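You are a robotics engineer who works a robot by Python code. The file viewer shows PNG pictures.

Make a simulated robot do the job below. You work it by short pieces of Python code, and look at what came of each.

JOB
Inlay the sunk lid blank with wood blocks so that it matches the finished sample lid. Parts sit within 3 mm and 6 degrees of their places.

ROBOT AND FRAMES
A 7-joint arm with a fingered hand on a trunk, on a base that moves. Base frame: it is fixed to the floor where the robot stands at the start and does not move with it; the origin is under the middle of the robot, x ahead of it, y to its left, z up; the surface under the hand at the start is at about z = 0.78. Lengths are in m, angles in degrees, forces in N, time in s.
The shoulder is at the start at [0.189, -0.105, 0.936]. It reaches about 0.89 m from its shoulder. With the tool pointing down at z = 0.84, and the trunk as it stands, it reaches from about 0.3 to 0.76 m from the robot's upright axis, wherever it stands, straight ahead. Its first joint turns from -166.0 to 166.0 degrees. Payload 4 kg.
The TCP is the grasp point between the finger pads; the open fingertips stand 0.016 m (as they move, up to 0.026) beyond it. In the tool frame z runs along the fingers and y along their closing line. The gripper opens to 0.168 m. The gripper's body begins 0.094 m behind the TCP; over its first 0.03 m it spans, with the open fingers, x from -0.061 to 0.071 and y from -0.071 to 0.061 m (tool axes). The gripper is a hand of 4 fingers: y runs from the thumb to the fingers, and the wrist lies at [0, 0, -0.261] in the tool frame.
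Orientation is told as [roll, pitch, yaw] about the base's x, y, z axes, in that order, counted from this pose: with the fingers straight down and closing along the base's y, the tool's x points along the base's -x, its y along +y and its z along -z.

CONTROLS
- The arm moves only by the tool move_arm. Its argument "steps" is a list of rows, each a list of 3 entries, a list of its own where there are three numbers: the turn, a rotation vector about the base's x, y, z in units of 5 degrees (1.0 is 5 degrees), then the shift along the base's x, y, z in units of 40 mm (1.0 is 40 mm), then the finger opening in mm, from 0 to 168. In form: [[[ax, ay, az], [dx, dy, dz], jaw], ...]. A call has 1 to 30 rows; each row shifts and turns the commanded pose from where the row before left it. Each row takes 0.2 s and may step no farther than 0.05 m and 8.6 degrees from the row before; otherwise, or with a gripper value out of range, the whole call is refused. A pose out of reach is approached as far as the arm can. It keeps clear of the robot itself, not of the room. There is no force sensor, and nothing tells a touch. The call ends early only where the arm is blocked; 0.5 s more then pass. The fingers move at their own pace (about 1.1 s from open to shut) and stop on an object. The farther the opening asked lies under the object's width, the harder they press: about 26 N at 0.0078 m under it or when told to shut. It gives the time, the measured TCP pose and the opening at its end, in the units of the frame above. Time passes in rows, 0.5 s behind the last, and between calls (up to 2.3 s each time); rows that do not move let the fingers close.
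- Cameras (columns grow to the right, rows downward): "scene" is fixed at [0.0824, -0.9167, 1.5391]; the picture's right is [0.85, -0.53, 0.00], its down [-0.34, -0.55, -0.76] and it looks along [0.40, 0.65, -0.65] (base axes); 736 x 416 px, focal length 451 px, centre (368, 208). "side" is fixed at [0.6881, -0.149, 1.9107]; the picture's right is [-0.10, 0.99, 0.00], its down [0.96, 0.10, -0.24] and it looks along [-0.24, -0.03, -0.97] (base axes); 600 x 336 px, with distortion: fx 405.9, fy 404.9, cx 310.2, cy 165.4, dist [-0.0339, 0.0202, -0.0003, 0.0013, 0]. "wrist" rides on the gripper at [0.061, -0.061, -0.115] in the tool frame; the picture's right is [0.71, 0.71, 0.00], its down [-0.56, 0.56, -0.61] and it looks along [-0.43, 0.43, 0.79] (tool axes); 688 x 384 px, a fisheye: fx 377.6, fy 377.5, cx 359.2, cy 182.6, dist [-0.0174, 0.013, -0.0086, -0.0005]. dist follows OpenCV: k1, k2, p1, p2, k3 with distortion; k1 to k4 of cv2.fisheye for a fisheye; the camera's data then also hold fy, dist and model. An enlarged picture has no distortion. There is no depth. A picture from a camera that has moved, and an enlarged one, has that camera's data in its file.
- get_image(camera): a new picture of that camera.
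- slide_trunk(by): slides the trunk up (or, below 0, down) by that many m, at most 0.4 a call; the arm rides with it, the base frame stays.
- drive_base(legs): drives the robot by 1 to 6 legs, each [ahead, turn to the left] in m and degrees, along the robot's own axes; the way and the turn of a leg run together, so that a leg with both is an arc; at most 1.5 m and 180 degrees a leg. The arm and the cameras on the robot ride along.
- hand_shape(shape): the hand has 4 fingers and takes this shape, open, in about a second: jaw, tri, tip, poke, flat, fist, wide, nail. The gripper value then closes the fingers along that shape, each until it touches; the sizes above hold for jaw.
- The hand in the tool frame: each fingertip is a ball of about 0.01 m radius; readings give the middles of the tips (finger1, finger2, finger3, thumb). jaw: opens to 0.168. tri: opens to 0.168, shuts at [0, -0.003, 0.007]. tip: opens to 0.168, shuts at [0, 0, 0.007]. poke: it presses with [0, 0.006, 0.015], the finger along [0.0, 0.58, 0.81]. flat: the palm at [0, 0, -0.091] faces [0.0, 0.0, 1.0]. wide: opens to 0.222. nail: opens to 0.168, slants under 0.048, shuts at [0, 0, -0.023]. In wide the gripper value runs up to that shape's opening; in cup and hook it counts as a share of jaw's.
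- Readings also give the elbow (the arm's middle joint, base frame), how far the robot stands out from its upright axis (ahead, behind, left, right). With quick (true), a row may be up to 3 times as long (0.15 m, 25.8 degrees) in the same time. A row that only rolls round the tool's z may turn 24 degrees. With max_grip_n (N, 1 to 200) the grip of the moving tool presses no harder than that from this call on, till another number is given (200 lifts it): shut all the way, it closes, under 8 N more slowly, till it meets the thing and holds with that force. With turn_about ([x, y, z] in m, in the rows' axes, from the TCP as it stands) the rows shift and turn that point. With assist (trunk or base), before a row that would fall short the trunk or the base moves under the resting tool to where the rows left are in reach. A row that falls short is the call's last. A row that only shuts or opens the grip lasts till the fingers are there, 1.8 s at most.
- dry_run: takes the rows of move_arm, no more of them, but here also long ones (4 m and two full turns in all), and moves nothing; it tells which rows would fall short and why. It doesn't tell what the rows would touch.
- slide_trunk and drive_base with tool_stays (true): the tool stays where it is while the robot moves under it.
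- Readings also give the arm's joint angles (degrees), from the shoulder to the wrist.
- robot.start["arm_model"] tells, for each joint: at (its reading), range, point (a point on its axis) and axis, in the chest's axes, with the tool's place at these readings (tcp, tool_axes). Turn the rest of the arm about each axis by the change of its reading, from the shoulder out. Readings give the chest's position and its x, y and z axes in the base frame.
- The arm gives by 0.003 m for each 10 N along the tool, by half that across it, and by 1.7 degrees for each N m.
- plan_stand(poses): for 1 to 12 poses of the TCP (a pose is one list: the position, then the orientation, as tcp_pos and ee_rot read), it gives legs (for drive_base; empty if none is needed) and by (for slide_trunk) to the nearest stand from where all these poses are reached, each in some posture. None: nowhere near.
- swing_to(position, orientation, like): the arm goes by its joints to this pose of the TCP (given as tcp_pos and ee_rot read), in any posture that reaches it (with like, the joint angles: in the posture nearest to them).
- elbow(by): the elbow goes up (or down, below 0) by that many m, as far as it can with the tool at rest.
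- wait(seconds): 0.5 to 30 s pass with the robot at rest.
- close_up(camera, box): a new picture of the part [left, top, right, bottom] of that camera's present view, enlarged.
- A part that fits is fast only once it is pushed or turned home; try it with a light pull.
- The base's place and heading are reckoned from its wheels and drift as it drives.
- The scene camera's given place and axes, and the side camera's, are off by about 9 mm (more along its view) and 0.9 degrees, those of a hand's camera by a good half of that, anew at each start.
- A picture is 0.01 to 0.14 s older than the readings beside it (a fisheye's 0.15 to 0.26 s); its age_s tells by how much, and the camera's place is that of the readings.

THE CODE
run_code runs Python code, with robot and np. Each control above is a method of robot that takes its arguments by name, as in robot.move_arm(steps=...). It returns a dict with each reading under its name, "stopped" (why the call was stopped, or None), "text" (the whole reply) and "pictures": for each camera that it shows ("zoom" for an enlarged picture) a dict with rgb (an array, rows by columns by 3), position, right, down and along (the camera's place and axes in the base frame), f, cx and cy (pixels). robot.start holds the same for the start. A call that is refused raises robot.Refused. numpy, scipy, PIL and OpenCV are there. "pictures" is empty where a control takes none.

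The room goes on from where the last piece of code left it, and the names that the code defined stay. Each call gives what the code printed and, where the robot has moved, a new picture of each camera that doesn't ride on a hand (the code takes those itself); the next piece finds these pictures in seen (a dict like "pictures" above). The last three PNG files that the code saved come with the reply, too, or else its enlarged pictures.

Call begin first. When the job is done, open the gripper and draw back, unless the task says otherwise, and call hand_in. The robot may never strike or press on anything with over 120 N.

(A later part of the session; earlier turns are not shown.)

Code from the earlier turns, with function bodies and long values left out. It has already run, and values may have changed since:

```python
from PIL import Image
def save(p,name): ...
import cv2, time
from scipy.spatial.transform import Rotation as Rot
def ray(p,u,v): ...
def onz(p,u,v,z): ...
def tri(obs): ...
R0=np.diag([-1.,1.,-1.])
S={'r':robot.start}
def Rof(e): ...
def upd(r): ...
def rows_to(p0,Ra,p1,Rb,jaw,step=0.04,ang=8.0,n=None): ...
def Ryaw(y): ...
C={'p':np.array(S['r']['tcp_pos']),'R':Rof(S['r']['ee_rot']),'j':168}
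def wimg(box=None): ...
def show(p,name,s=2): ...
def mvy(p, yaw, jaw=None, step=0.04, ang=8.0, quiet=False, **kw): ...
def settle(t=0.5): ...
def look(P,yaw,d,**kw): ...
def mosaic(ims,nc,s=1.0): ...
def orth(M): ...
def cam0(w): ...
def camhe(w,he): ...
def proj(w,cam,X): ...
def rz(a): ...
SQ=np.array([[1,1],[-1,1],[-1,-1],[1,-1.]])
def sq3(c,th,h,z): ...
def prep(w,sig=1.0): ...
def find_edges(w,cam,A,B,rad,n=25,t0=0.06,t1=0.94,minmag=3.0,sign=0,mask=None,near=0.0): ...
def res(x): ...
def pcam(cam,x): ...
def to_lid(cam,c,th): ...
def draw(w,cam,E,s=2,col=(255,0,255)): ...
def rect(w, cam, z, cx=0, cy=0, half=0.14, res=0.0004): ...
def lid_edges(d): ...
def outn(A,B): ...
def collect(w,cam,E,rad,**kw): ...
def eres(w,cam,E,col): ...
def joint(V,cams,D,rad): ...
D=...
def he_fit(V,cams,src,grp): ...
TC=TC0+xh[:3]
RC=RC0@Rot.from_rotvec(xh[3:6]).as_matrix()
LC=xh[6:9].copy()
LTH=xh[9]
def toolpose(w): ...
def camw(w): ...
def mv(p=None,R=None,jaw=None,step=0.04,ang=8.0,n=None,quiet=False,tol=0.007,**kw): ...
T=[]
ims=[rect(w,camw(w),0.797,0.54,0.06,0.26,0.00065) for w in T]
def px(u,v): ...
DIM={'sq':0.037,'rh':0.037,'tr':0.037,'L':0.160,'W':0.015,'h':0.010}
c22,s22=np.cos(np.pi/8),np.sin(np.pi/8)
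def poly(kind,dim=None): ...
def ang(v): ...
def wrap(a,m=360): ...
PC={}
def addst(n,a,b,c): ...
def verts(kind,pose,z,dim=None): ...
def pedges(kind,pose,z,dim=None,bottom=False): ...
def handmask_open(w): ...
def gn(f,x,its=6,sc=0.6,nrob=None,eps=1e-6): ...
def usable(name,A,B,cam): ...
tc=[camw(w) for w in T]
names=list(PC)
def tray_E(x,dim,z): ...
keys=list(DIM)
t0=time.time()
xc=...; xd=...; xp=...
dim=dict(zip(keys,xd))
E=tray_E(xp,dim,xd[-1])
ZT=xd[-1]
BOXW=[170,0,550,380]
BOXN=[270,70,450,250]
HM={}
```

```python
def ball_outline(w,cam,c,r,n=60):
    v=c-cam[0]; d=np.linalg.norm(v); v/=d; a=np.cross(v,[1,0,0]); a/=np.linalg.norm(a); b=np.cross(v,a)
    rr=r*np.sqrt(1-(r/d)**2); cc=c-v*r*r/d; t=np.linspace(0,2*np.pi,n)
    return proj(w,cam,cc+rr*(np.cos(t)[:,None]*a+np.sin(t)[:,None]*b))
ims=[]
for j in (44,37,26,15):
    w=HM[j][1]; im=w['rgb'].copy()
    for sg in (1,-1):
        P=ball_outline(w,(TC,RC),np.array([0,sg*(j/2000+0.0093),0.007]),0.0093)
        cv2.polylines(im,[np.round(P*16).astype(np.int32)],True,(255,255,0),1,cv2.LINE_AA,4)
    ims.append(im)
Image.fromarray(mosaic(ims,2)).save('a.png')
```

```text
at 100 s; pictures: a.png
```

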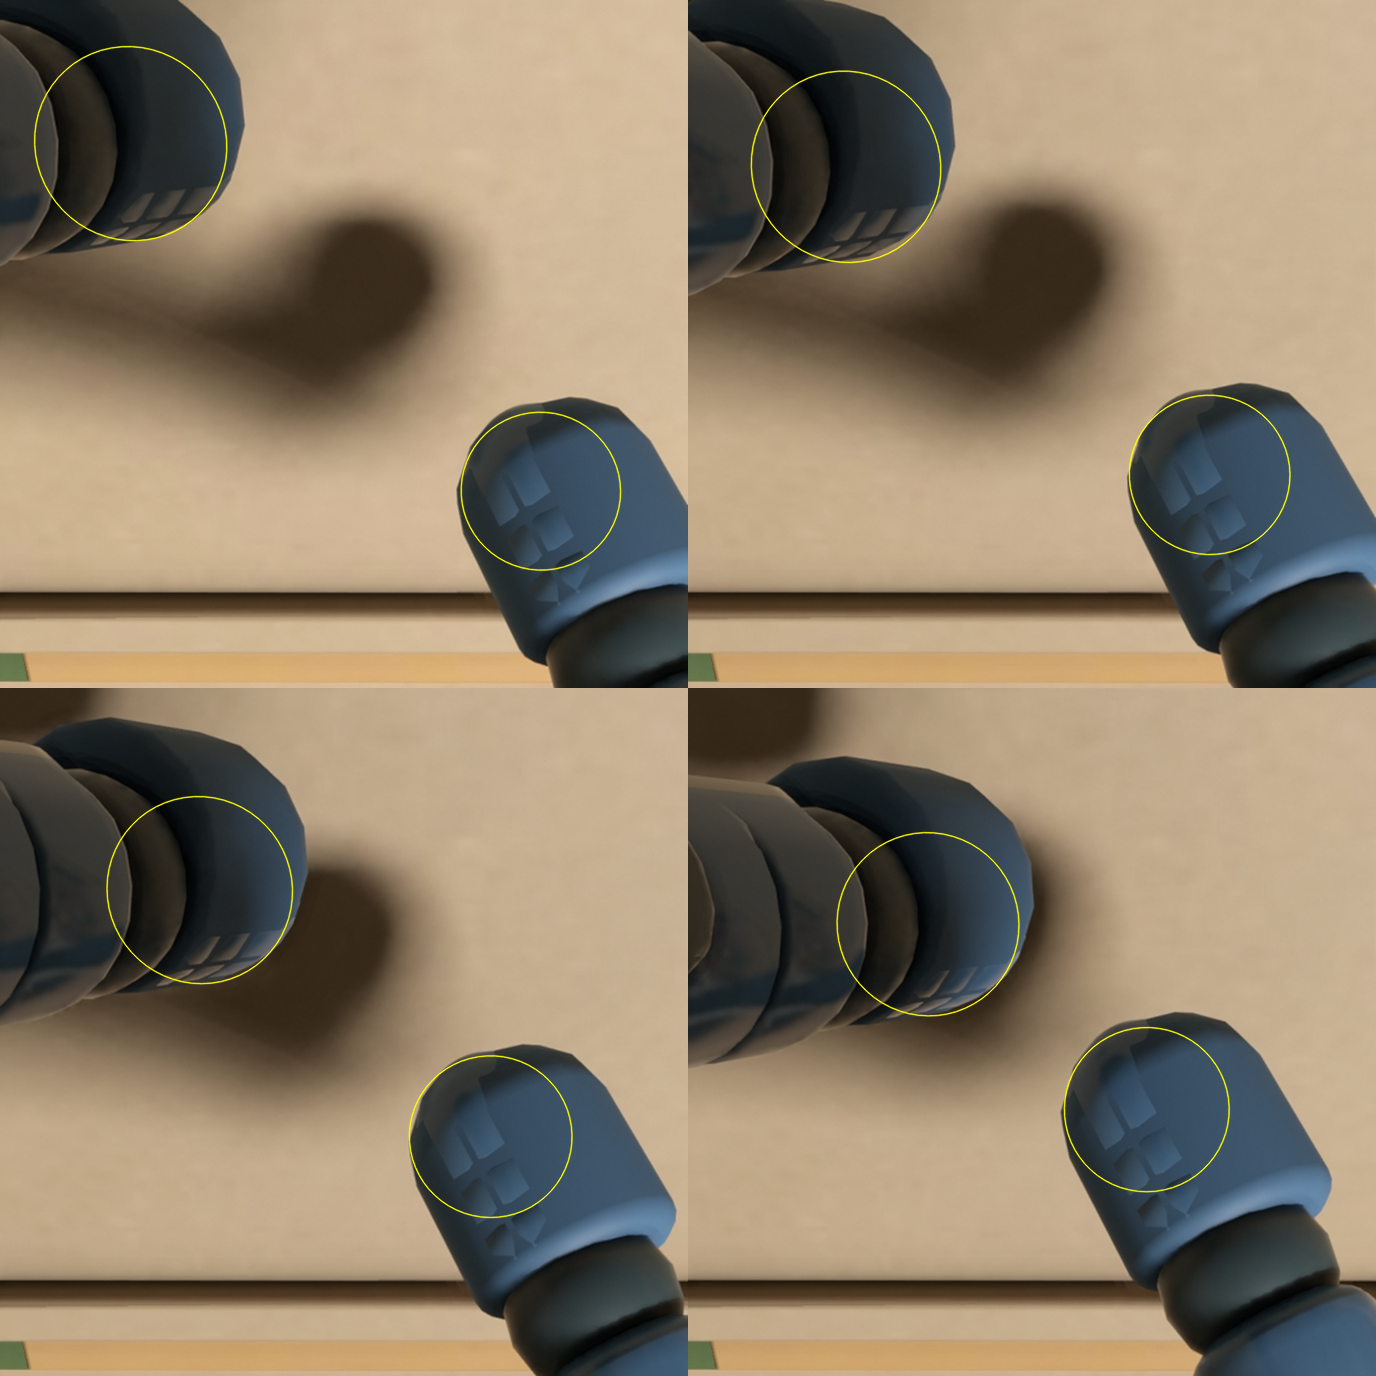

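```python
TH60=np.array([(-75,150),(-55,85),(-20,58),(45,72),(78,102),(115,94),(135,85),(180,92),(203,110),(208,135),(198,163),(175,172),(140,180),(82,195),(100,400),(128,452),(128,900),(-400,900),(-400,300)],float)
TH15=np.array([(0,255),(40,160),(70,117),(110,120),(135,140),(180,142),(205,135),(235,143),(255,163),(258,180),(250,202),(235,213),(190,222),(140,232),(128,400),(128,452),(128,900),(-400,900),(-400,400)],float)
F60=np.array([(305,275),(318,252),(345,247),(368,262),(383,300),(385,325),(415,365),(432,385),(445,410),(365,410),(357,390),(340,350),(328,318)],float)
F15=np.array([(266,240),(282,216),(312,214),(335,232),(349,268),(352,295),(385,345),(420,365),(428,410),(335,410),(335,370),(305,320),(290,292)],float)
PALM=np.array([(-400,430),(120,450),(200,470),(290,412),(350,402),(455,408),(480,375),(478,345),(516,240),(560,100),(900,100),(900,900),(-400,900)],float)
def handmask(w,j=None,dil=0.014):
    j=w.get('jaw',37) if j is None else j
    a=(j-15)/45; m=np.zeros(w['rgb'].shape[:2],np.uint8)
    for P in (TH15+(TH60-TH15)*a,F15+(F60-F15)*a,PALM):
        Q=(P/0.75-[342.1,327.4])/553.6*w['f']+[w['cx'],w['cy']]
        cv2.fillPoly(m,[np.round(Q).astype(np.int32)],1)
    k=int(dil*w['f']); m=cv2.dilate(m,cv2.getStructuringElement(cv2.MORPH_ELLIPSE,(2*k+1,2*k+1)))
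    return m==0
_wimg=wimg
def wimg(box=None):
    p=_wimg(box); p['jaw']=S['r']['gripper_width']*1000; p['tips']=np.array(S['r']['fingertips']); return p
ims=[]
for j in (70,50,37,26,20,8):
    im=HM[j][0]['rgb'].copy(); m=handmask(HM[j][0],j); cs,_=cv2.findContours((~m).astype(np.uint8),cv2.RETR_LIST,cv2.CHAIN_APPROX_NONE); cv2.drawContours(im,cs,-1,(255,255,0),1); ims.append(im)
Image.fromarray(mosaic(ims,3,0.7)).save('a.png')
LE=lid_edges(D)
def getmask(w):
    if 'mask' not in w:
        w['mask']=handmask(w) if w['jaw']<100 else handmask(w,150)&handmask(w,168)
    return w['mask']
def lid2base(X): return rz(LTH)@np.array(X)+LC
def base2lid(X): return rz(LTH).T@(np.array(X)-LC)
def loc(ws,E=None,rads=(0.012,0.007,0.004),verbose=False):
    E=LE if E is None else E
    cam=to_lid(camw(ws[0]),LC,LTH); x=np.zeros(6)
    for rr in rads:
        cols=[collect(w,pcam(cam,x),E,max(2.5,rr*w['f']),mask=getmask(w)) for w in ws]; n=sum(len(e[1]) for c in cols for e in c)
        f=lambda x:np.concatenate([eres(w,pcam(cam,x),E,c)*553/w['f'] for w,c in zip(ws,cols)]+[x/np.array([.0007]*3+[.0015]*3)*1.0])
        x,r,H=gn(f,x,its=4,sc=rr*553/4,nrob=n)
    if verbose: print('loc n',n,'med',np.median(abs(r[:n])).round(2),'dx',(x*1000).round(2))
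    return pcam(cam,x)
def tool_of(cam):
    R=cam[1]@RC.T; return cam[0]-R@TC,R
mv(jaw=37,n=2,quiet=True)
for z in (0.845,0.838,0.836,0.835,0.834,0.833,0.832,0.831):
    mv([LC[0],LC[1],z],step=0.008,quiet=True); settle(); w=wimg(BOXW); cam=loc([w]); p,R=tool_of(cam)
    print(z,S['r']['tcp_pos'],'vis',(p*1000).round(2),S['r']['gripper_width'],S['r']['fingertips'][1],S['r']['fingertips'][3])
Image.fromarray(mosaic([draw(w,cam,LE,1.2),cv2.resize(wimg(BOXN)['rgb'],None,fx=1.2,fy=1.2)],2)).save('b.png')
```

```text
0.845 [0.4503, -0.3365, 0.8432] vis [-0.09 -2.07 22.33] 0.0368 [-0.001, 0.0279, 0.0076] [0.0003, -0.0283, 0.007]
0.838 [0.4516, -0.3367, 0.838] vis [-0.55 -1.61 16.07] 0.0368 [-0.001, 0.0279, 0.0076] [0.0003, -0.0283, 0.007]
0.836 [0.4517, -0.3368, 0.8339] vis [ 0.02 -2.15 13.35] 0.0368 [-0.001, 0.0279, 0.0076] [0.0003, -0.0283, 0.007]
0.835 [0.4513, -0.3359, 0.8339] vis [-0.15 -0.71 13.72] 0.037 [-0.0002, 0.0285, 0.0059] [0.0003, -0.0283, 0.007]
0.834 [0.4513, -0.3359, 0.8336] vis [ 1.17 -1.43 12.82] 0.0386 [-0.0001, 0.0281, 0.0063] [0.0001, -0.0276, 0.0062]
0.833 [0.4515, -0.3357, 0.8336] vis [ 0.36 -1.19 13.05] 0.038 [-0.0008, 0.0279, 0.0059] [-0.0002, -0.0277, 0.0058]
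0.832 [0.4513, -0.3357, 0.834] vis [ 0.54 -1.03 13.4 ] 0.0352 [-0.0002, 0.0269, 0.0069] [-0.0002, -0.0281, 0.0078]
0.831 [0.4513, -0.3358, 0.8337] vis [ 0.31 -1.57 13.31] 0.0371 [0.0006, 0.028, 0.0073] [-0.0002, -0.0281, 0.0078]
at 110 s; pictures: scene, side, a.png, b.png
```

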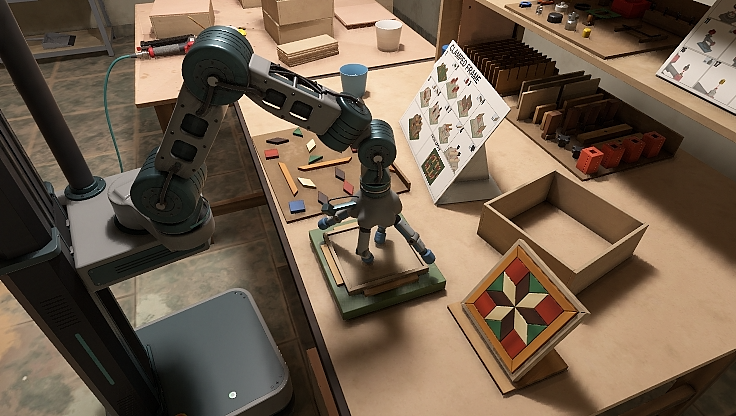

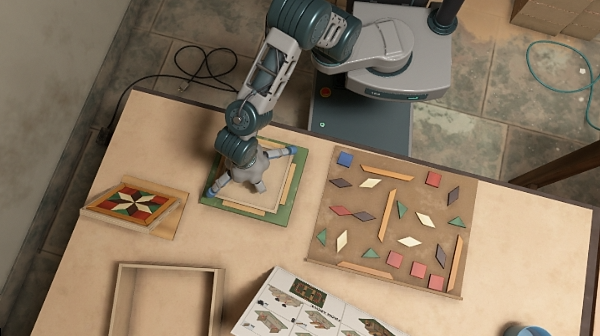

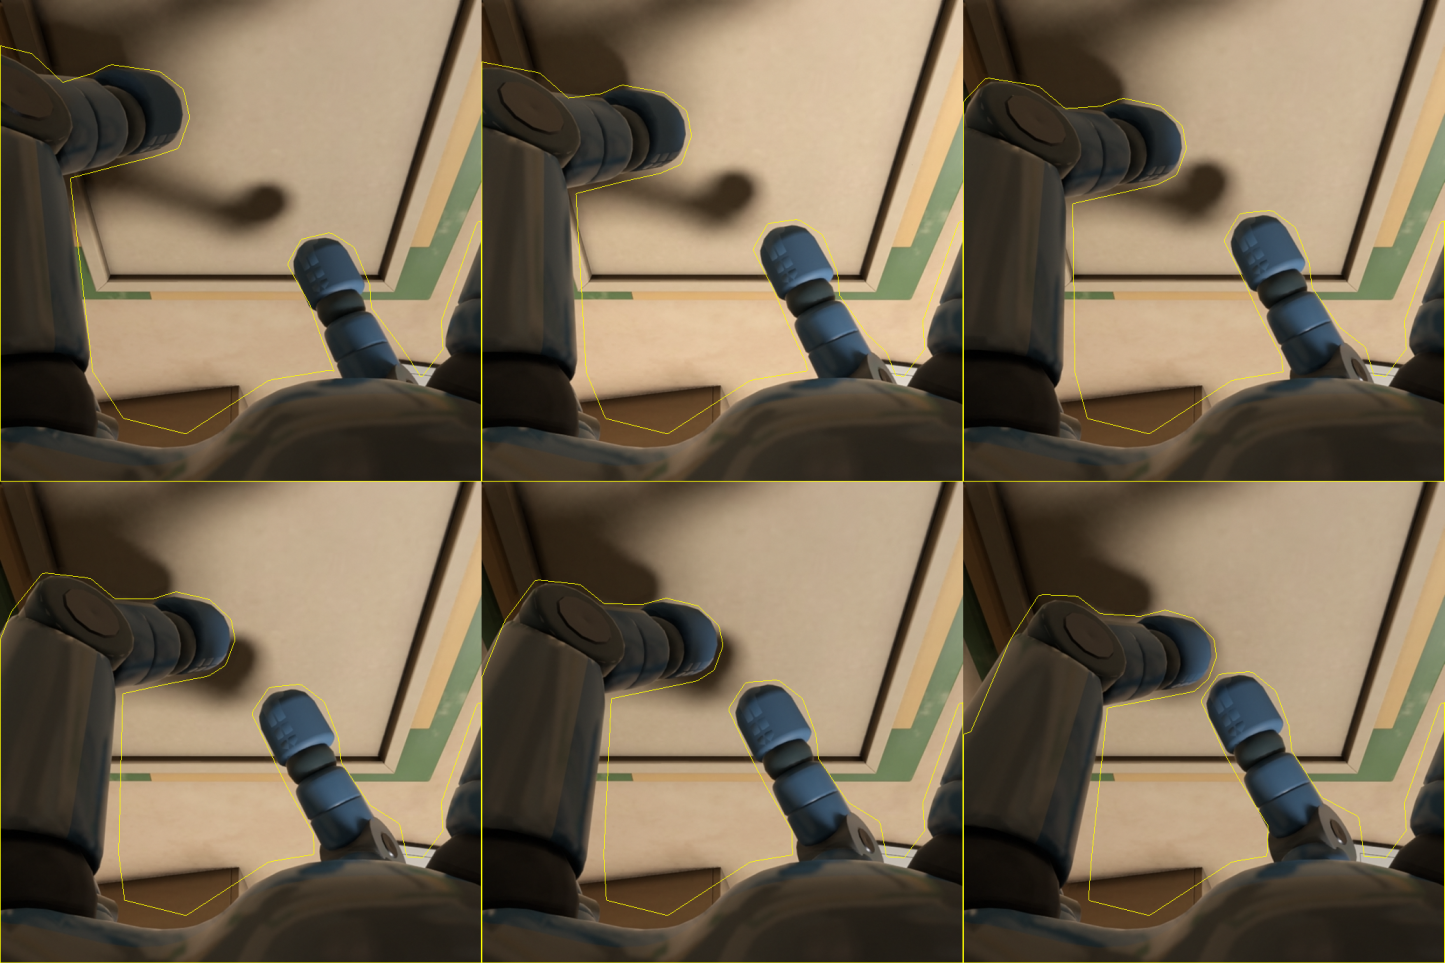

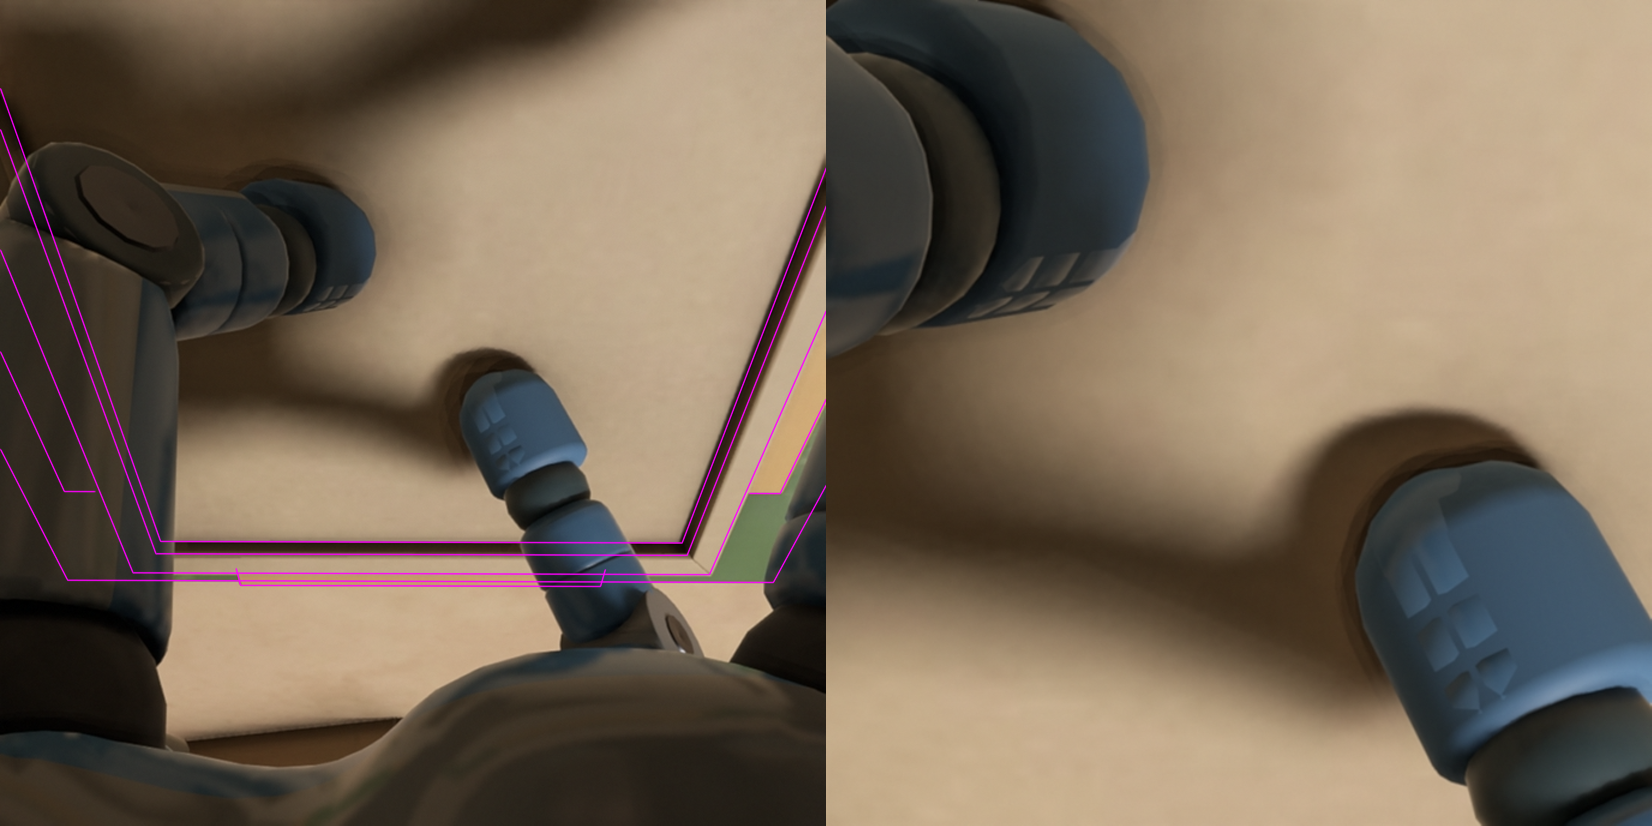

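```python
mv([LC[0],LC[1],0.85],step=0.01,quiet=True)
P0=lid2base([0.055,0.055,0.0])+[0,0,0.03]
mvy(P0,-10,quiet=True); settle()
w0=wimg(BOXN); show(w0,'a.png',1)
cam0_=loc([wimg(BOXW),w0],verbose=True)
# landmark-relative measure: where the camera ray through the TCP axis point meets the rim plane, plus height
def probe():
    ws=[wimg(BOXW),wimg(BOXN)]; cam=loc(ws); p,R=tool_of(cam)
    a=cam[1][:,2]; hit=cam[0]-a*cam[0][2]/a[2]
    return p,hit,ang(R[:2,1])-90
prev=probe(); print(prev)
for d in [(0.5,0,0)]*4+[(-0.5,0,0)]*4+[(0,0.5,0)]*4+[(0,-0.5,0)]*4+[(0,0,0.5)]*3+[(0,0,-0.5)]*4:
    mv(C['p']+rz(LTH)@np.array(d)/1000,quiet=True); cur=probe()
    print(d,'dp',((cur[0]-prev[0])*1000).round(2),'dhit',((cur[1]-prev[1])*1000).round(2)[:2],'abs',((cur[0]-base2lid(C['p']))*1000).round(2),round(cur[2],2),S['r']['tcp_pos']); prev=cur
```

```text
loc n 136 med 0.28 dx [ 0.48  1.04 -0.25 -1.08  0.98 -0.68]
(array([0.05416305, 0.05413524, 0.03044371]), array([0.07772242, 0.07566471, 0.        ]), np.float64(-0.12337356675165267))
(0.5, 0, 0) dp [ 1.04  0.84 -0.51] dhit [0.78 0.47] abs [-0.3  -0.02 -0.07] -0.18 [0.5153, -0.2888, 0.8523]
(0.5, 0, 0) dp [ 0.12 -0.13 -0.19] dhit [-0.02 -0.2 ] abs [-0.67 -0.15 -0.26] -0.18 [0.5154, -0.2906, 0.8515]
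(0.5, 0, 0) dp [ 0.79 -0.62  0.31] dhit [ 0.95 -0.42] abs [-0.39 -0.77  0.05] -0.11 [0.5155, -0.2912, 0.8513]
(0.5, 0, 0) dp [ 1.2  -0.2  -0.36] dhit [ 1.05 -0.38] abs [ 0.31 -0.97 -0.3 ] -0.17 [0.5168, -0.2926, 0.8512]
(-0.5, 0, 0) dp [ 0.58 -0.47  0.33] dhit [ 0.8  -0.34] abs [ 1.39 -1.43  0.03] -0.18 [0.5161, -0.2903, 0.8521]
(-0.5, 0, 0) dp [-0.69  0.38 -0.24] dhit [-0.83  0.24] abs [ 1.2  -1.05 -0.21] -0.2 [0.516, -0.2903, 0.8521]
(-0.5, 0, 0) dp [-0.12 -0.19  0.17] dhit [-0.07 -0.06] abs [ 1.58 -1.24 -0.04] -0.13 [0.5152, -0.2914, 0.8504]
(-0.5, 0, 0) dp [-0.86  0.3  -0.13] dhit [-0.94  0.23] abs [ 1.22 -0.94 -0.18] -0.14 [0.5152, -0.2914, 0.8504]
(0, 0.5, 0) dp [0.02 0.22 0.2 ] dhit [0.11 0.29] abs [ 1.23 -1.22  0.02] -0.13 [0.515, -0.2895, 0.8519]
(0, 0.5, 0) dp [0.71 0.91 0.33] dhit [0.95 1.11] abs [ 1.95 -0.82  0.35] -0.18 [0.5158, -0.29, 0.8509]
(0, 0.5, 0) dp [-1.05  0.33 -0.02] dhit [-1.05  0.27] abs [ 0.9  -0.99  0.33] -0.23 [0.5157, -0.2879, 0.8511]
(0, 0.5, 0) dp [0.28 0.71 0.19] dhit [0.37 0.86] abs [ 1.18 -0.78  0.52] -0.17 [0.5157, -0.2879, 0.8511]
(0, -0.5, 0) dp [-0.    0.01 -0.02] dhit [-0.01  0.01] abs [ 1.18 -0.26  0.5 ] -0.17 [0.5157, -0.2879, 0.8511]
(0, -0.5, 0) dp [-0.04 -0.66  0.12] dhit [ 0.   -0.49] abs [ 1.14 -0.42  0.63] -0.13 [0.5164, -0.2907, 0.8504]
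(0, -0.5, 0) dp [ 0.96 -0.65 -0.57] dhit [ 0.68 -1.03] abs [ 2.11 -0.57  0.06] -0.17 [0.5164, -0.2906, 0.8504]
(0, -0.5, 0) dp [-0.08  0.03  0.03] dhit [-0.07  0.05] abs [ 2.02 -0.04  0.08] -0.16 [0.5164, -0.2906, 0.8504]
(0, 0, 0.5) dp [-0.01  0.03 -0.05] dhit [-0.04 -0.  ] abs [ 2.01 -0.01 -0.47] -0.17 [0.5164, -0.2906, 0.8504]
(0, 0, 0.5) dp [-0.74 -0.69  1.14] dhit [-0.12 -0.09] abs [ 1.26 -0.69  0.18] -0.14 [0.5152, -0.2905, 0.8523]
(0, 0, 0.5) dp [ 0.24 -0.4   0.09] dhit [ 0.28 -0.37] abs [ 1.5  -1.09 -0.23] -0.16 [0.5154, -0.2903, 0.8525]
(0, 0, -0.5) dp [-0.93  0.97  0.61] dhit [-0.61  1.33] abs [ 0.58 -0.12  0.88] -0.17 [0.5148, -0.2904, 0.8535]
(0, 0, -0.5) dp [0.42 0.11 0.2 ] dhit [0.56 0.27] abs [ 0.99 -0.01  1.58] -0.15 [0.5151, -0.2905, 0.8532]
(0, 0, -0.5) dp [ 0.11 -0.55 -0.88] dhit [-0.32 -1.05] abs [ 1.11 -0.56  1.2 ] -0.23 [0.515, -0.2909, 0.8517]
(0, 0, -0.5) dp [-0.16 -0.25 -0.78] dhit [-0.61 -0.71] abs [ 0.94 -0.82  0.92] -0.22 [0.5149, -0.2909, 0.8517]
at 123 s; pictures: scene, side, a.png
```

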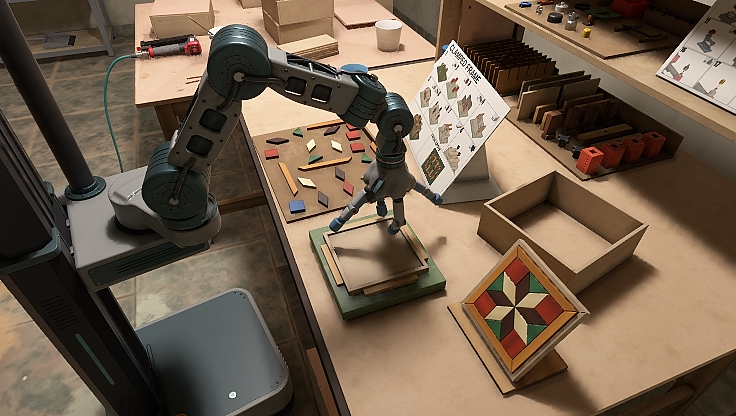

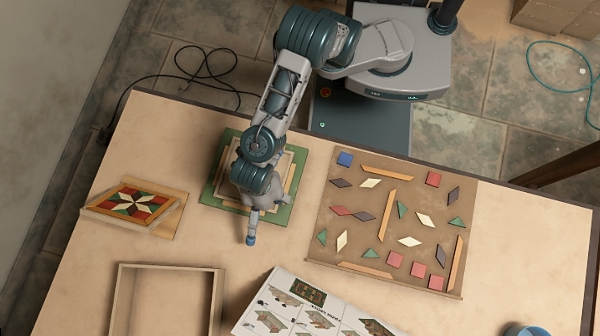

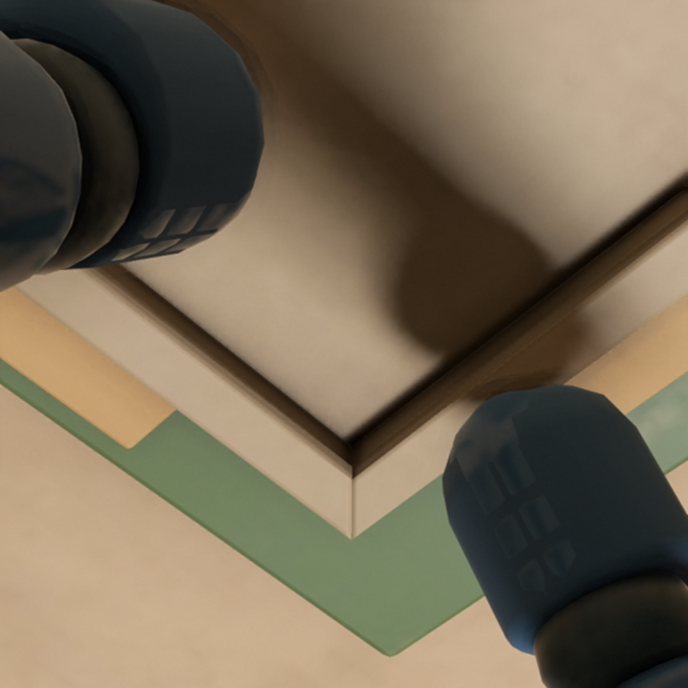

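```python
CAMH=(R0@TC,R0@RC)
ZTRAY=ZT-0.009; TIP=0.0177
def pverts(kind,q):
    # q: x,y,z(top centre),theta(deg),tiltx,tilty(rad, in the reference frame)
    P=poly(kind); R=Rot.from_rotvec([q[4],q[5],0]).as_matrix()@rz(q[3])
    top=np.c_[P,np.zeros(len(P))]@R.T+q[:3]; return top,top-R[:,2]*DIM['h']
def pE(kind,q,bottom=True):
    t,b=pverts(kind,q); n=len(t)
    return [('top',t[j],t[(j+1)%n]) for j in range(n)]+([('bot',b[j],b[(j+1)%n]) for j in range(n)] if bottom else [])
def collect(w,cam,E,rad,**kw):
    out=[]
    for i,(name,A,B) in enumerate(E):
        if not usable(name,A,B,cam): continue
        if min((A-cam[0])@cam[1][:,2],(B-cam[0])@cam[1][:,2])<0.02: continue
        L=np.linalg.norm(B-A); n=5 if name=='cend' else int(np.clip(L/0.003,6,40))
        r=min(rad,max(2.5,0.0045*w['f'])) if name in('in','floor') else rad
        e=find_edges(w,cam,A,B,r,n=n,near=1.0,**kw)
        if e is not None and len(e[0])>=2: out.append((i,)+e)
    return out
def fitp(ws,cam,kind,q0,sig,rads=(0.02,0.012,0.007,0.004),bottom=False,verbose=False,qp=None):
    q0=np.array(q0,float); qp=q0 if qp is None else np.array(qp,float); sig=np.array(sig,float); x=q0.copy()
    for rr in rads:
        E=pE(kind,x,bottom); cols=[collect(w,cam,E,max(2.5,rr*w['f']),mask=getmask(w),t0=0.08,t1=0.92,minmag=2.0) for w in ws]; n=sum(len(e[1]) for c in cols for e in c)
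        f=lambda x:np.concatenate([eres(w,cam,pE(kind,x,bottom),c)*553/w['f'] for w,c in zip(ws,cols)]+[(x-qp)/sig])
        x,r,H=gn(f,x,its=4,sc=rr*553/4,nrob=n)
    info=dict(n=n,med=float(np.median(abs(r[:n]))) if n else 9,inl=float(np.mean(abs(r[:n])<0.8)) if n else 0)
    if verbose: print('fit',kind,(x[:3]*1000).round(2),x[3].round(2),np.degrees(x[4:]).round(2),{k:round(v,2) for k,v in info.items()})
    return x,info
def fq(q): return '%.2f %.2f %.2f th %.2f tilt %.2f %.2f'%(q[0]*1e3,q[1]*1e3,q[2]*1e3,q[3],np.degrees(q[4]),np.degrees(q[5]))
def pdist(P,Q):
    # min distance from points P to convex ccw polygon Q (negative inside)
    A=Q;B=np.roll(Q,-1,0);d=B-A; t=np.clip(((P[:,None]-A)*d).sum(2)/(d*d).sum(1),0,1)
    dist=np.linalg.norm(P[:,None]-(A+t[...,None]*d),axis=2).min(1)
    ins=((d[:,0]*(P[:,None]-A)[...,1]-d[:,1]*(P[:,None]-A)[...,0])>0).all(1)
    return np.where(ins,-dist,dist)
def foot(c,yaw,j):
    t=np.linspace(0,2*np.pi,40); P=[np.c_[0.0125*np.cos(t),sg*(j/2000+0.0105)+0.0105*np.sin(t)] for sg in (1,-1)]
    return np.concatenate(P)@rz(yaw)[:2,:2].T+np.array(c[:2])
lipA,lipB=px(590,727),px(682,108)
def clearance(n,c,yaw,j):
    F=foot(c,yaw,j); out={m:pdist(F,verts(k,p,0)[:,:2]).min() for m,(k,p) in PC.items() if m!=n}
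    return sorted([(round(v*1000,1),m) for m,v in out.items()])[:3]
for off in (0,-0.005,-0.01):
    c=PC['A'][1][:2]+rz(PC['A'][1][2])[:2,0]*off; print(off,c,clearance('A',c,-98,24))
def shots(): return [wimg(BOXW),wimg(BOXN)]
def overlay(ws,cam,E,name='a.png',s=1.1):
    Image.fromarray(mosaic([draw(w,cam,E,s) for w in ws],len(ws))).save(name)
mvy([C['p'][0],C['p'][1],0.88],-10,quiet=True)
c=PC['A'][1][:2]+rz(PC['A'][1][2])[:2,0]*-0.007
mvy([c[0],c[1],0.88],-98,jaw=24); mvy([c[0],c[1],0.83],-98,step=0.015); settle()
ws=shots(); cam=camw(ws[0]); q,info=fitp(ws,cam,'st',[*PC['A'][1][:2],ZT,PC['A'][1][2],0,0],[.003,.003,.0005,2,1e-4,1e-4],verbose=True)
overlay(ws,cam,pE('st',q))
```

```text
0 [0.4040382  0.03528938] [(np.float64(-0.4), 'C1'), (np.float64(22.1), 'B'), (np.float64(53.2), 'T1')]
-0.005 [0.40473266 0.04024092] [(np.float64(3.5), 'C1'), (np.float64(18.8), 'B'), (np.float64(50.1), 'T1')]
-0.01 [0.40542712 0.04519245] [(np.float64(8.5), 'C1'), (np.float64(15.5), 'B'), (np.float64(47.2), 'T1')]
t 126.2 tcp [0.4056, 0.0359, 0.8816] [-0.3, -0.2, -98.0] err [ 0.6 -6.3  1.6] [-0.16  0.32 -0.  ] w 0.025 q [38.1, -71.3, -6.5, 133.7, 0.0, 53.0, 41.1]
t 127.4 tcp [0.4046, 0.0386, 0.8323] [-0.3, -0.1, -97.8] err [-0.4 -3.6  2.3] [-0.06  0.31  0.2 ] w 0.025 q [37.2, -70.4, 0.4, 138.1, -0.1, 41.7, 41.1]
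fit st [405.86  36.35 797.62] -97.87 [-0.  0.] {'n': 142, 'med': 0.34, 'inl': 0.79}
at 128 s; pictures: scene, side, a.png
```

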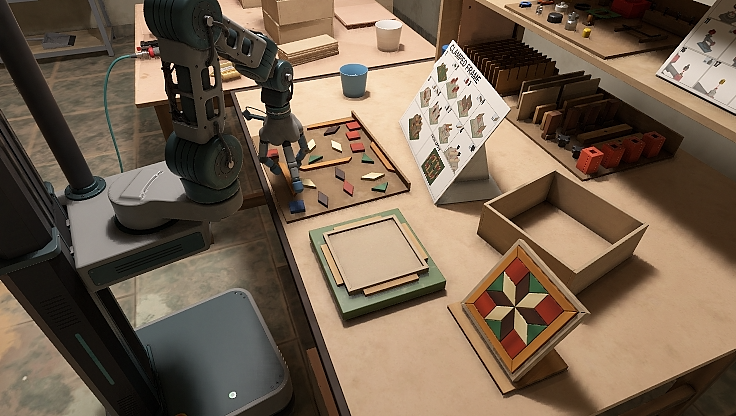

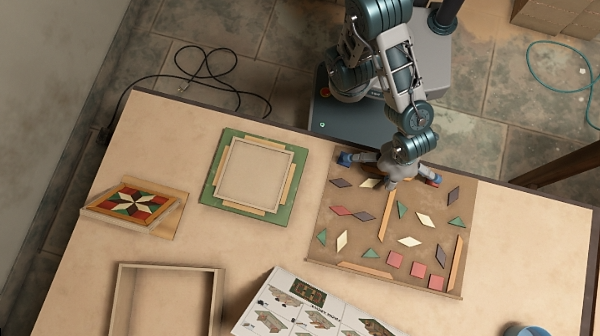

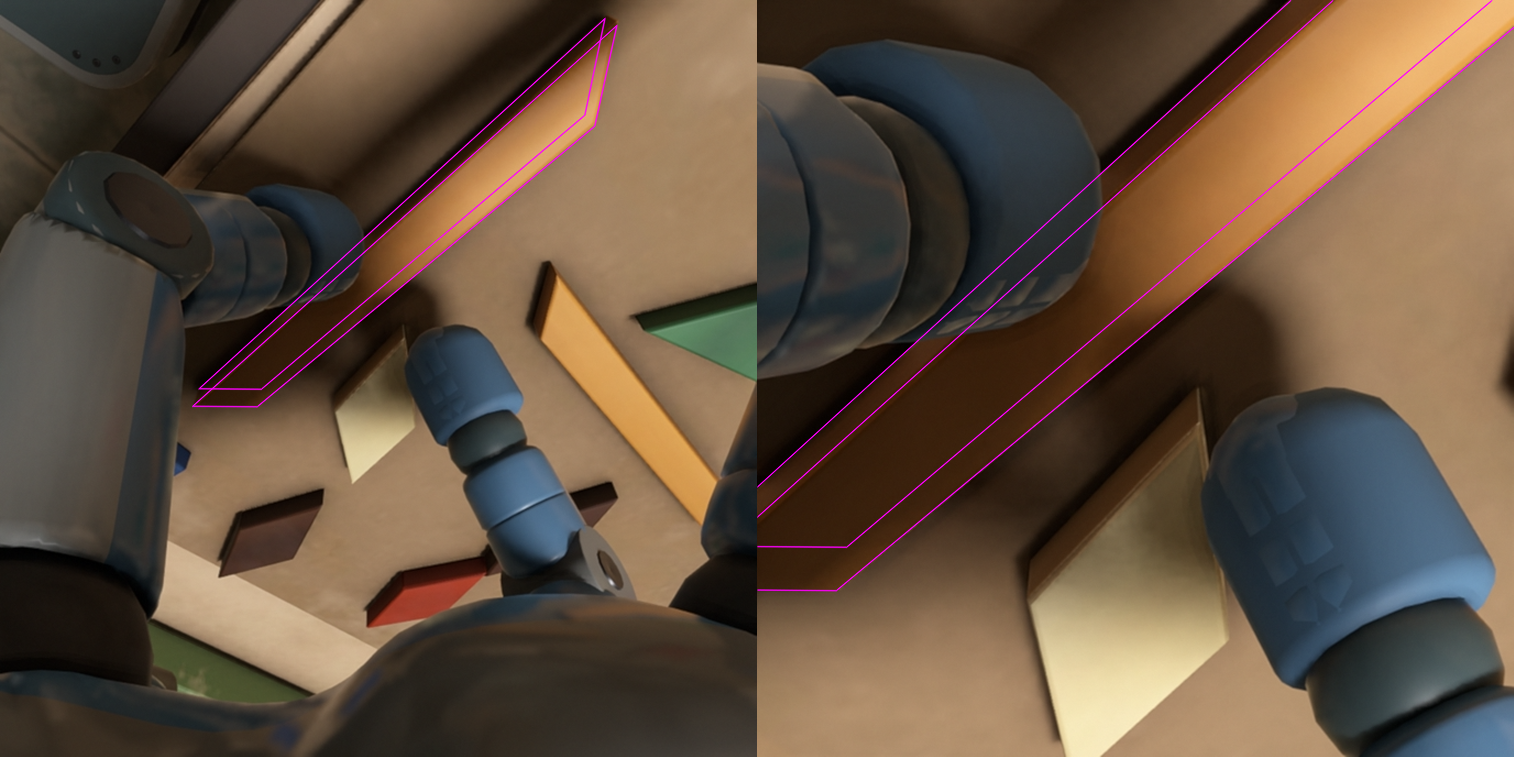

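```python
print(S['r']['text'])
for i in range(2):
    r=settle(1.0); print((np.array(r['tcp_pos'])-C['p']).round(4))
def bright(im,g=0.6): return (255*(im/255.)**g).astype(np.uint8)
_draw=draw
def draw(w,cam,E,s=2,col=(255,0,255)):
    return _draw({**w,'rgb':bright(w['rgb'],0.7)},cam,E,s,col)
def meas_tray(n,verbose=False,rads=(0.02,0.012,0.007,0.004)):
    ws=shots(); cam=camw(ws[0]); k,p=PC[n]
    q,info=fitp(ws,cam,k,[p[0],p[1],ZT,p[2],0,0],[.003,.003,.0005,2,1e-4,1e-4],verbose=verbose,rads=rads)
    pt,Rt=tool_of(cam); return ws,cam,q,pt,Rt,info
def yaw_of(R): return ang(R[:2,1])-90
def rel(dp,dyaw=0,**kw):
    kw.setdefault('quiet',True); kw.setdefault('step',0.01)
    return mvy(C['p']+np.array(dp),C['yaw']+dyaw,**kw)
goff=np.array([-0.007,0,0])
for h in (0.026,0.0135,0.0115):
    ws,cam,q,pt,Rt,info=meas_tray('A',True)
    tgt=q[:3]+rz(q[3])@goff+[0,0,h]; print('tool in piece frame',(rz(q[3]).T@(pt-q[:3])*1000).round(2),yaw_of(Rt)-q[3],'cmd err',((pt-C['p'])*1000).round(1))
    rel(tgt-pt,wrap(q[3]-yaw_of(Rt)),step=0.006); settle()
ws,cam,q,pt,Rt,info=meas_tray('A',True); print('tool in piece frame',(rz(q[3]).T@(pt-q[:3])*1000).round(2),yaw_of(Rt)-q[3],'cmd err',((pt-C['p'])*1000).round(1))
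overlay(ws,cam,pE('st',q))
```

```text
time_s: 127.9
tcp_pos: [0.4047, 0.0386, 0.8324]
ee_rot: [-0.3, -0.1, -97.8]
gripper_width: 0.025
shape: tip
fingertips: [[0.1243, 0.0, -0.0131], [-0.0006, 0.0221, 0.0059], [-0.1239, 0.0002, -0.0122], [0.0001, -0.0204, 0.0065]]
joint angles: [37.3, -70.5, 0.4, 138.1, -0.1, 41.7, 41.1]
elbow: [0.2233, -0.079, 1.2833]
trunk travel left (down, up): [-0.505, 0.085]
robot x, y, heading: [-0.0009, 0.0004, -0.1]
stands out: [0.476, 0.255, 0.267, 0.267]
chest position: [0.0009, -0.0001, 1.0216]
chest axes: [[1.0, 0.0, 0.0], [0.0, 1.0, 0.0], [0.0, 0.0, 1.0]]
[-0.0003 -0.0036  0.0024]
[-0.0003 -0.0036  0.0024]
fit st [405.76  36.3  797.66] -97.89 [-0.  0.] {'n': 142, 'med': 0.38, 'inl': 0.8}
tool in piece frame [-2.88 -1.78 34.31] 0.07853071818126978 cmd err [-0.6 -2.8  2. ]
fit st [406.32  35.7  797.11] -97.72 [-0.  0.] {'n': 139, 'med': 0.33, 'inl': 0.75}
tool in piece frame [-7.73  0.64 25.1 ] -0.08254282532675461 cmd err [ 0.6 -2.8  0.5]
fit st [406.08  36.52 797.02] -97.89 [-0.  0.] {'n': 151, 'med': 0.38, 'inl': 0.73}
tool in piece frame [-8.33 -0.62 13.34] 0.020952879141972858 cmd err [-0.  -0.6  0.3]
fit st [405.9   36.35 797.25] -97.87 [-0.  0.] {'n': 149, 'med': 0.37, 'inl': 0.71}
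tool in piece frame [-6.98  0.01 12.24] -0.039560987607345055 cmd err [-0.2 -0.8  1.2]
at 134 s; pictures: scene, side, a.png
```

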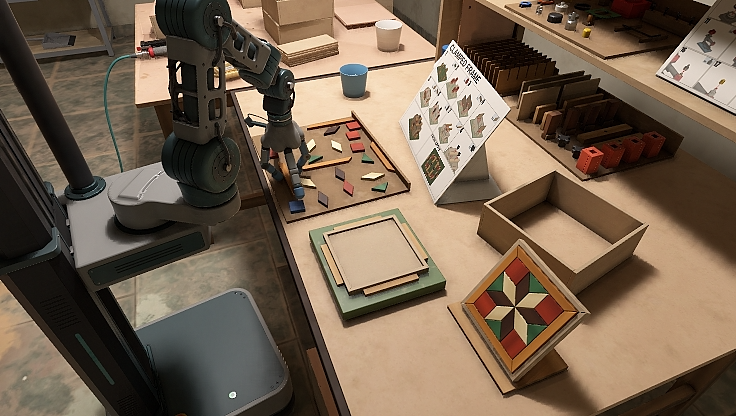

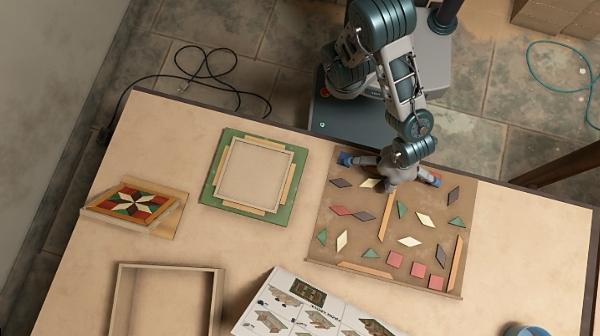

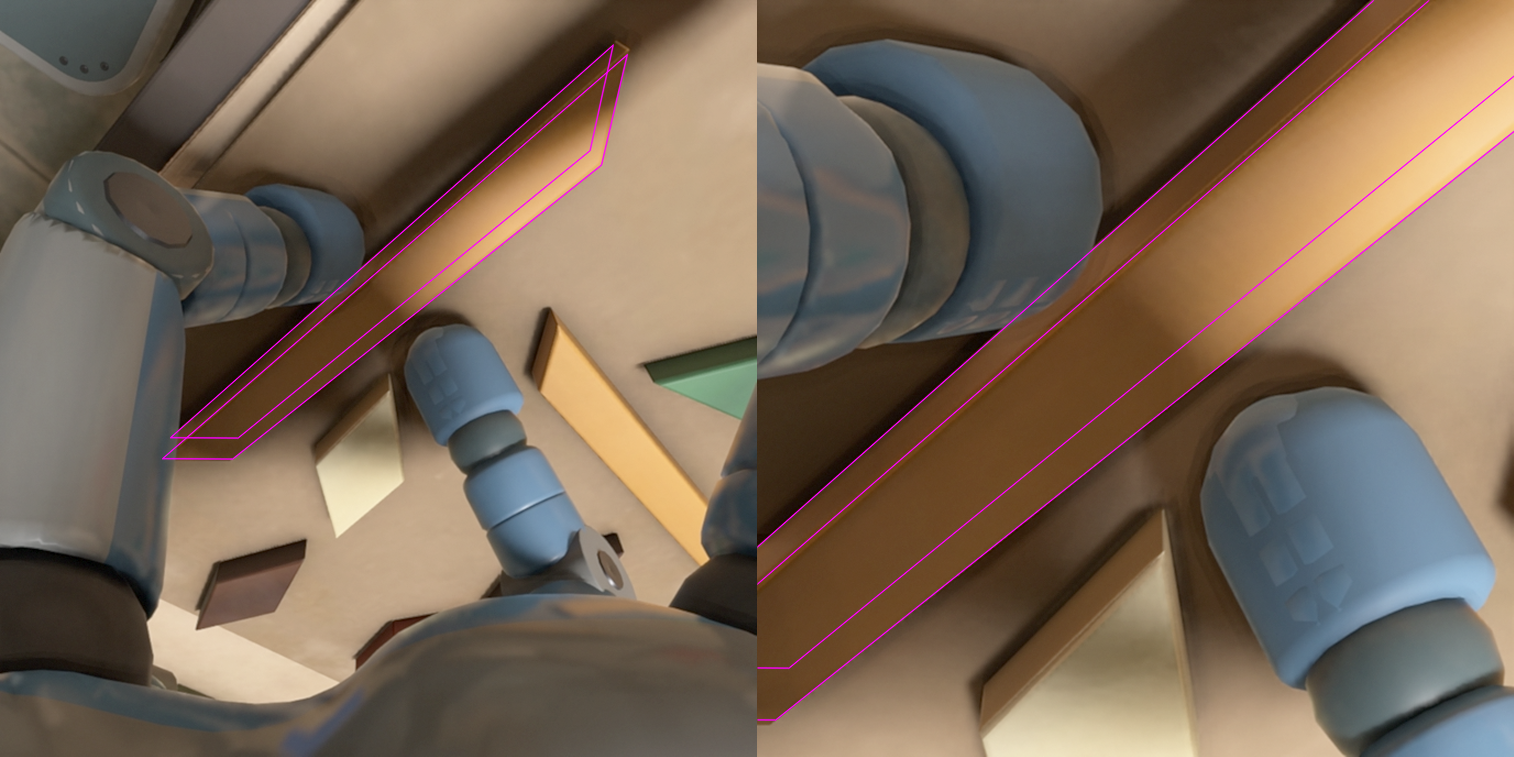

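```python
def toH(cam,q):
    # piece pose q (frame of cam) -> hand frame H (z up)
    pt,Rt=tool_of(cam); Rh=Rt@R0; Rq=Rot.from_rotvec([q[4],q[5],0]).as_matrix()@rz(q[3])
    return mkq(Rh.T@(q[:3]-pt),Rh.T@Rq)
def mkq(p,R):
    n=R[:,2]; ax=np.cross([0,0,1.],n); s=np.linalg.norm(ax); rv=ax/s*np.arcsin(min(s,1)) if s>1e-9 else np.zeros(3)
    M=Rot.from_rotvec(rv).as_matrix().T@R
    return np.r_[p,ang(M[:2,0]),rv[:2]]
def Rq(q): return Rot.from_rotvec([q[4],q[5],0]).as_matrix()@rz(q[3])
def fromH(cam,qh):
    pt,Rt=tool_of(cam); Rh=Rt@R0; return mkq(pt+Rh@qh[:3],Rh@Rq(qh))
qh=toH(cam,q); print(fq(qh))
r=mv(jaw=7,n=1,max_grip_n=5); r=settle(1.0); print(r['gripper_width'],r['fingertips'])
ws=shots(); qh1,info=fitp(ws,CAMH,'st',qh,[.002,.002,.001,3,.02,.02],verbose=True,bottom=True)
overlay(ws,CAMH,pE('st',qh1),'a.png')
rel([0,0,0.008],step=0.004); r=settle(1.0); print(r['gripper_width'],r['fingertips'])
ws=shots(); qh2,info=fitp(ws,CAMH,'st',qh1,[.002,.002,.001,3,.02,.02],verbose=True,bottom=True)
overlay(ws,CAMH,pE('st',qh2),'b.png')
```

```text
6.96 0.03 -12.25 th 0.04 tilt 0.16 0.10
t 135.1 tcp [0.4076, 0.0426, 0.8098] [-0.1, -0.1, -97.9] err [ 0.6 -1.4  1.5] [-0.09  0.11  0.12] w 0.0135 q [41.7, -76.1, 7.5, 135.4, -0.1, 37.3, 42.3]
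0.0134 [[0.1019, 0.0004, 0.0023], [-0.0002, 0.0117, 0.0043], [-0.1026, -0.0006, 0.0032], [0.0001, -0.0117, 0.0055]]
fit st [  7.27   0.68 -12.82] 0.04 [-2.24 -0.18] {'n': 122, 'med': 0.22, 'inl': 0.93}
0.0087 [[0.1177, 0.0001, -0.0069], [0.0006, 0.0092, 0.0028], [-0.115, 0.0003, -0.0054], [-0.0002, -0.0113, 0.0048]]
fit st [  8.09  -1.35 -15.02] 0.22 [-5.3   0.27] {'n': 113, 'med': 0.29, 'inl': 0.91}
at 138 s; pictures: scene, side, a.png, b.png
```

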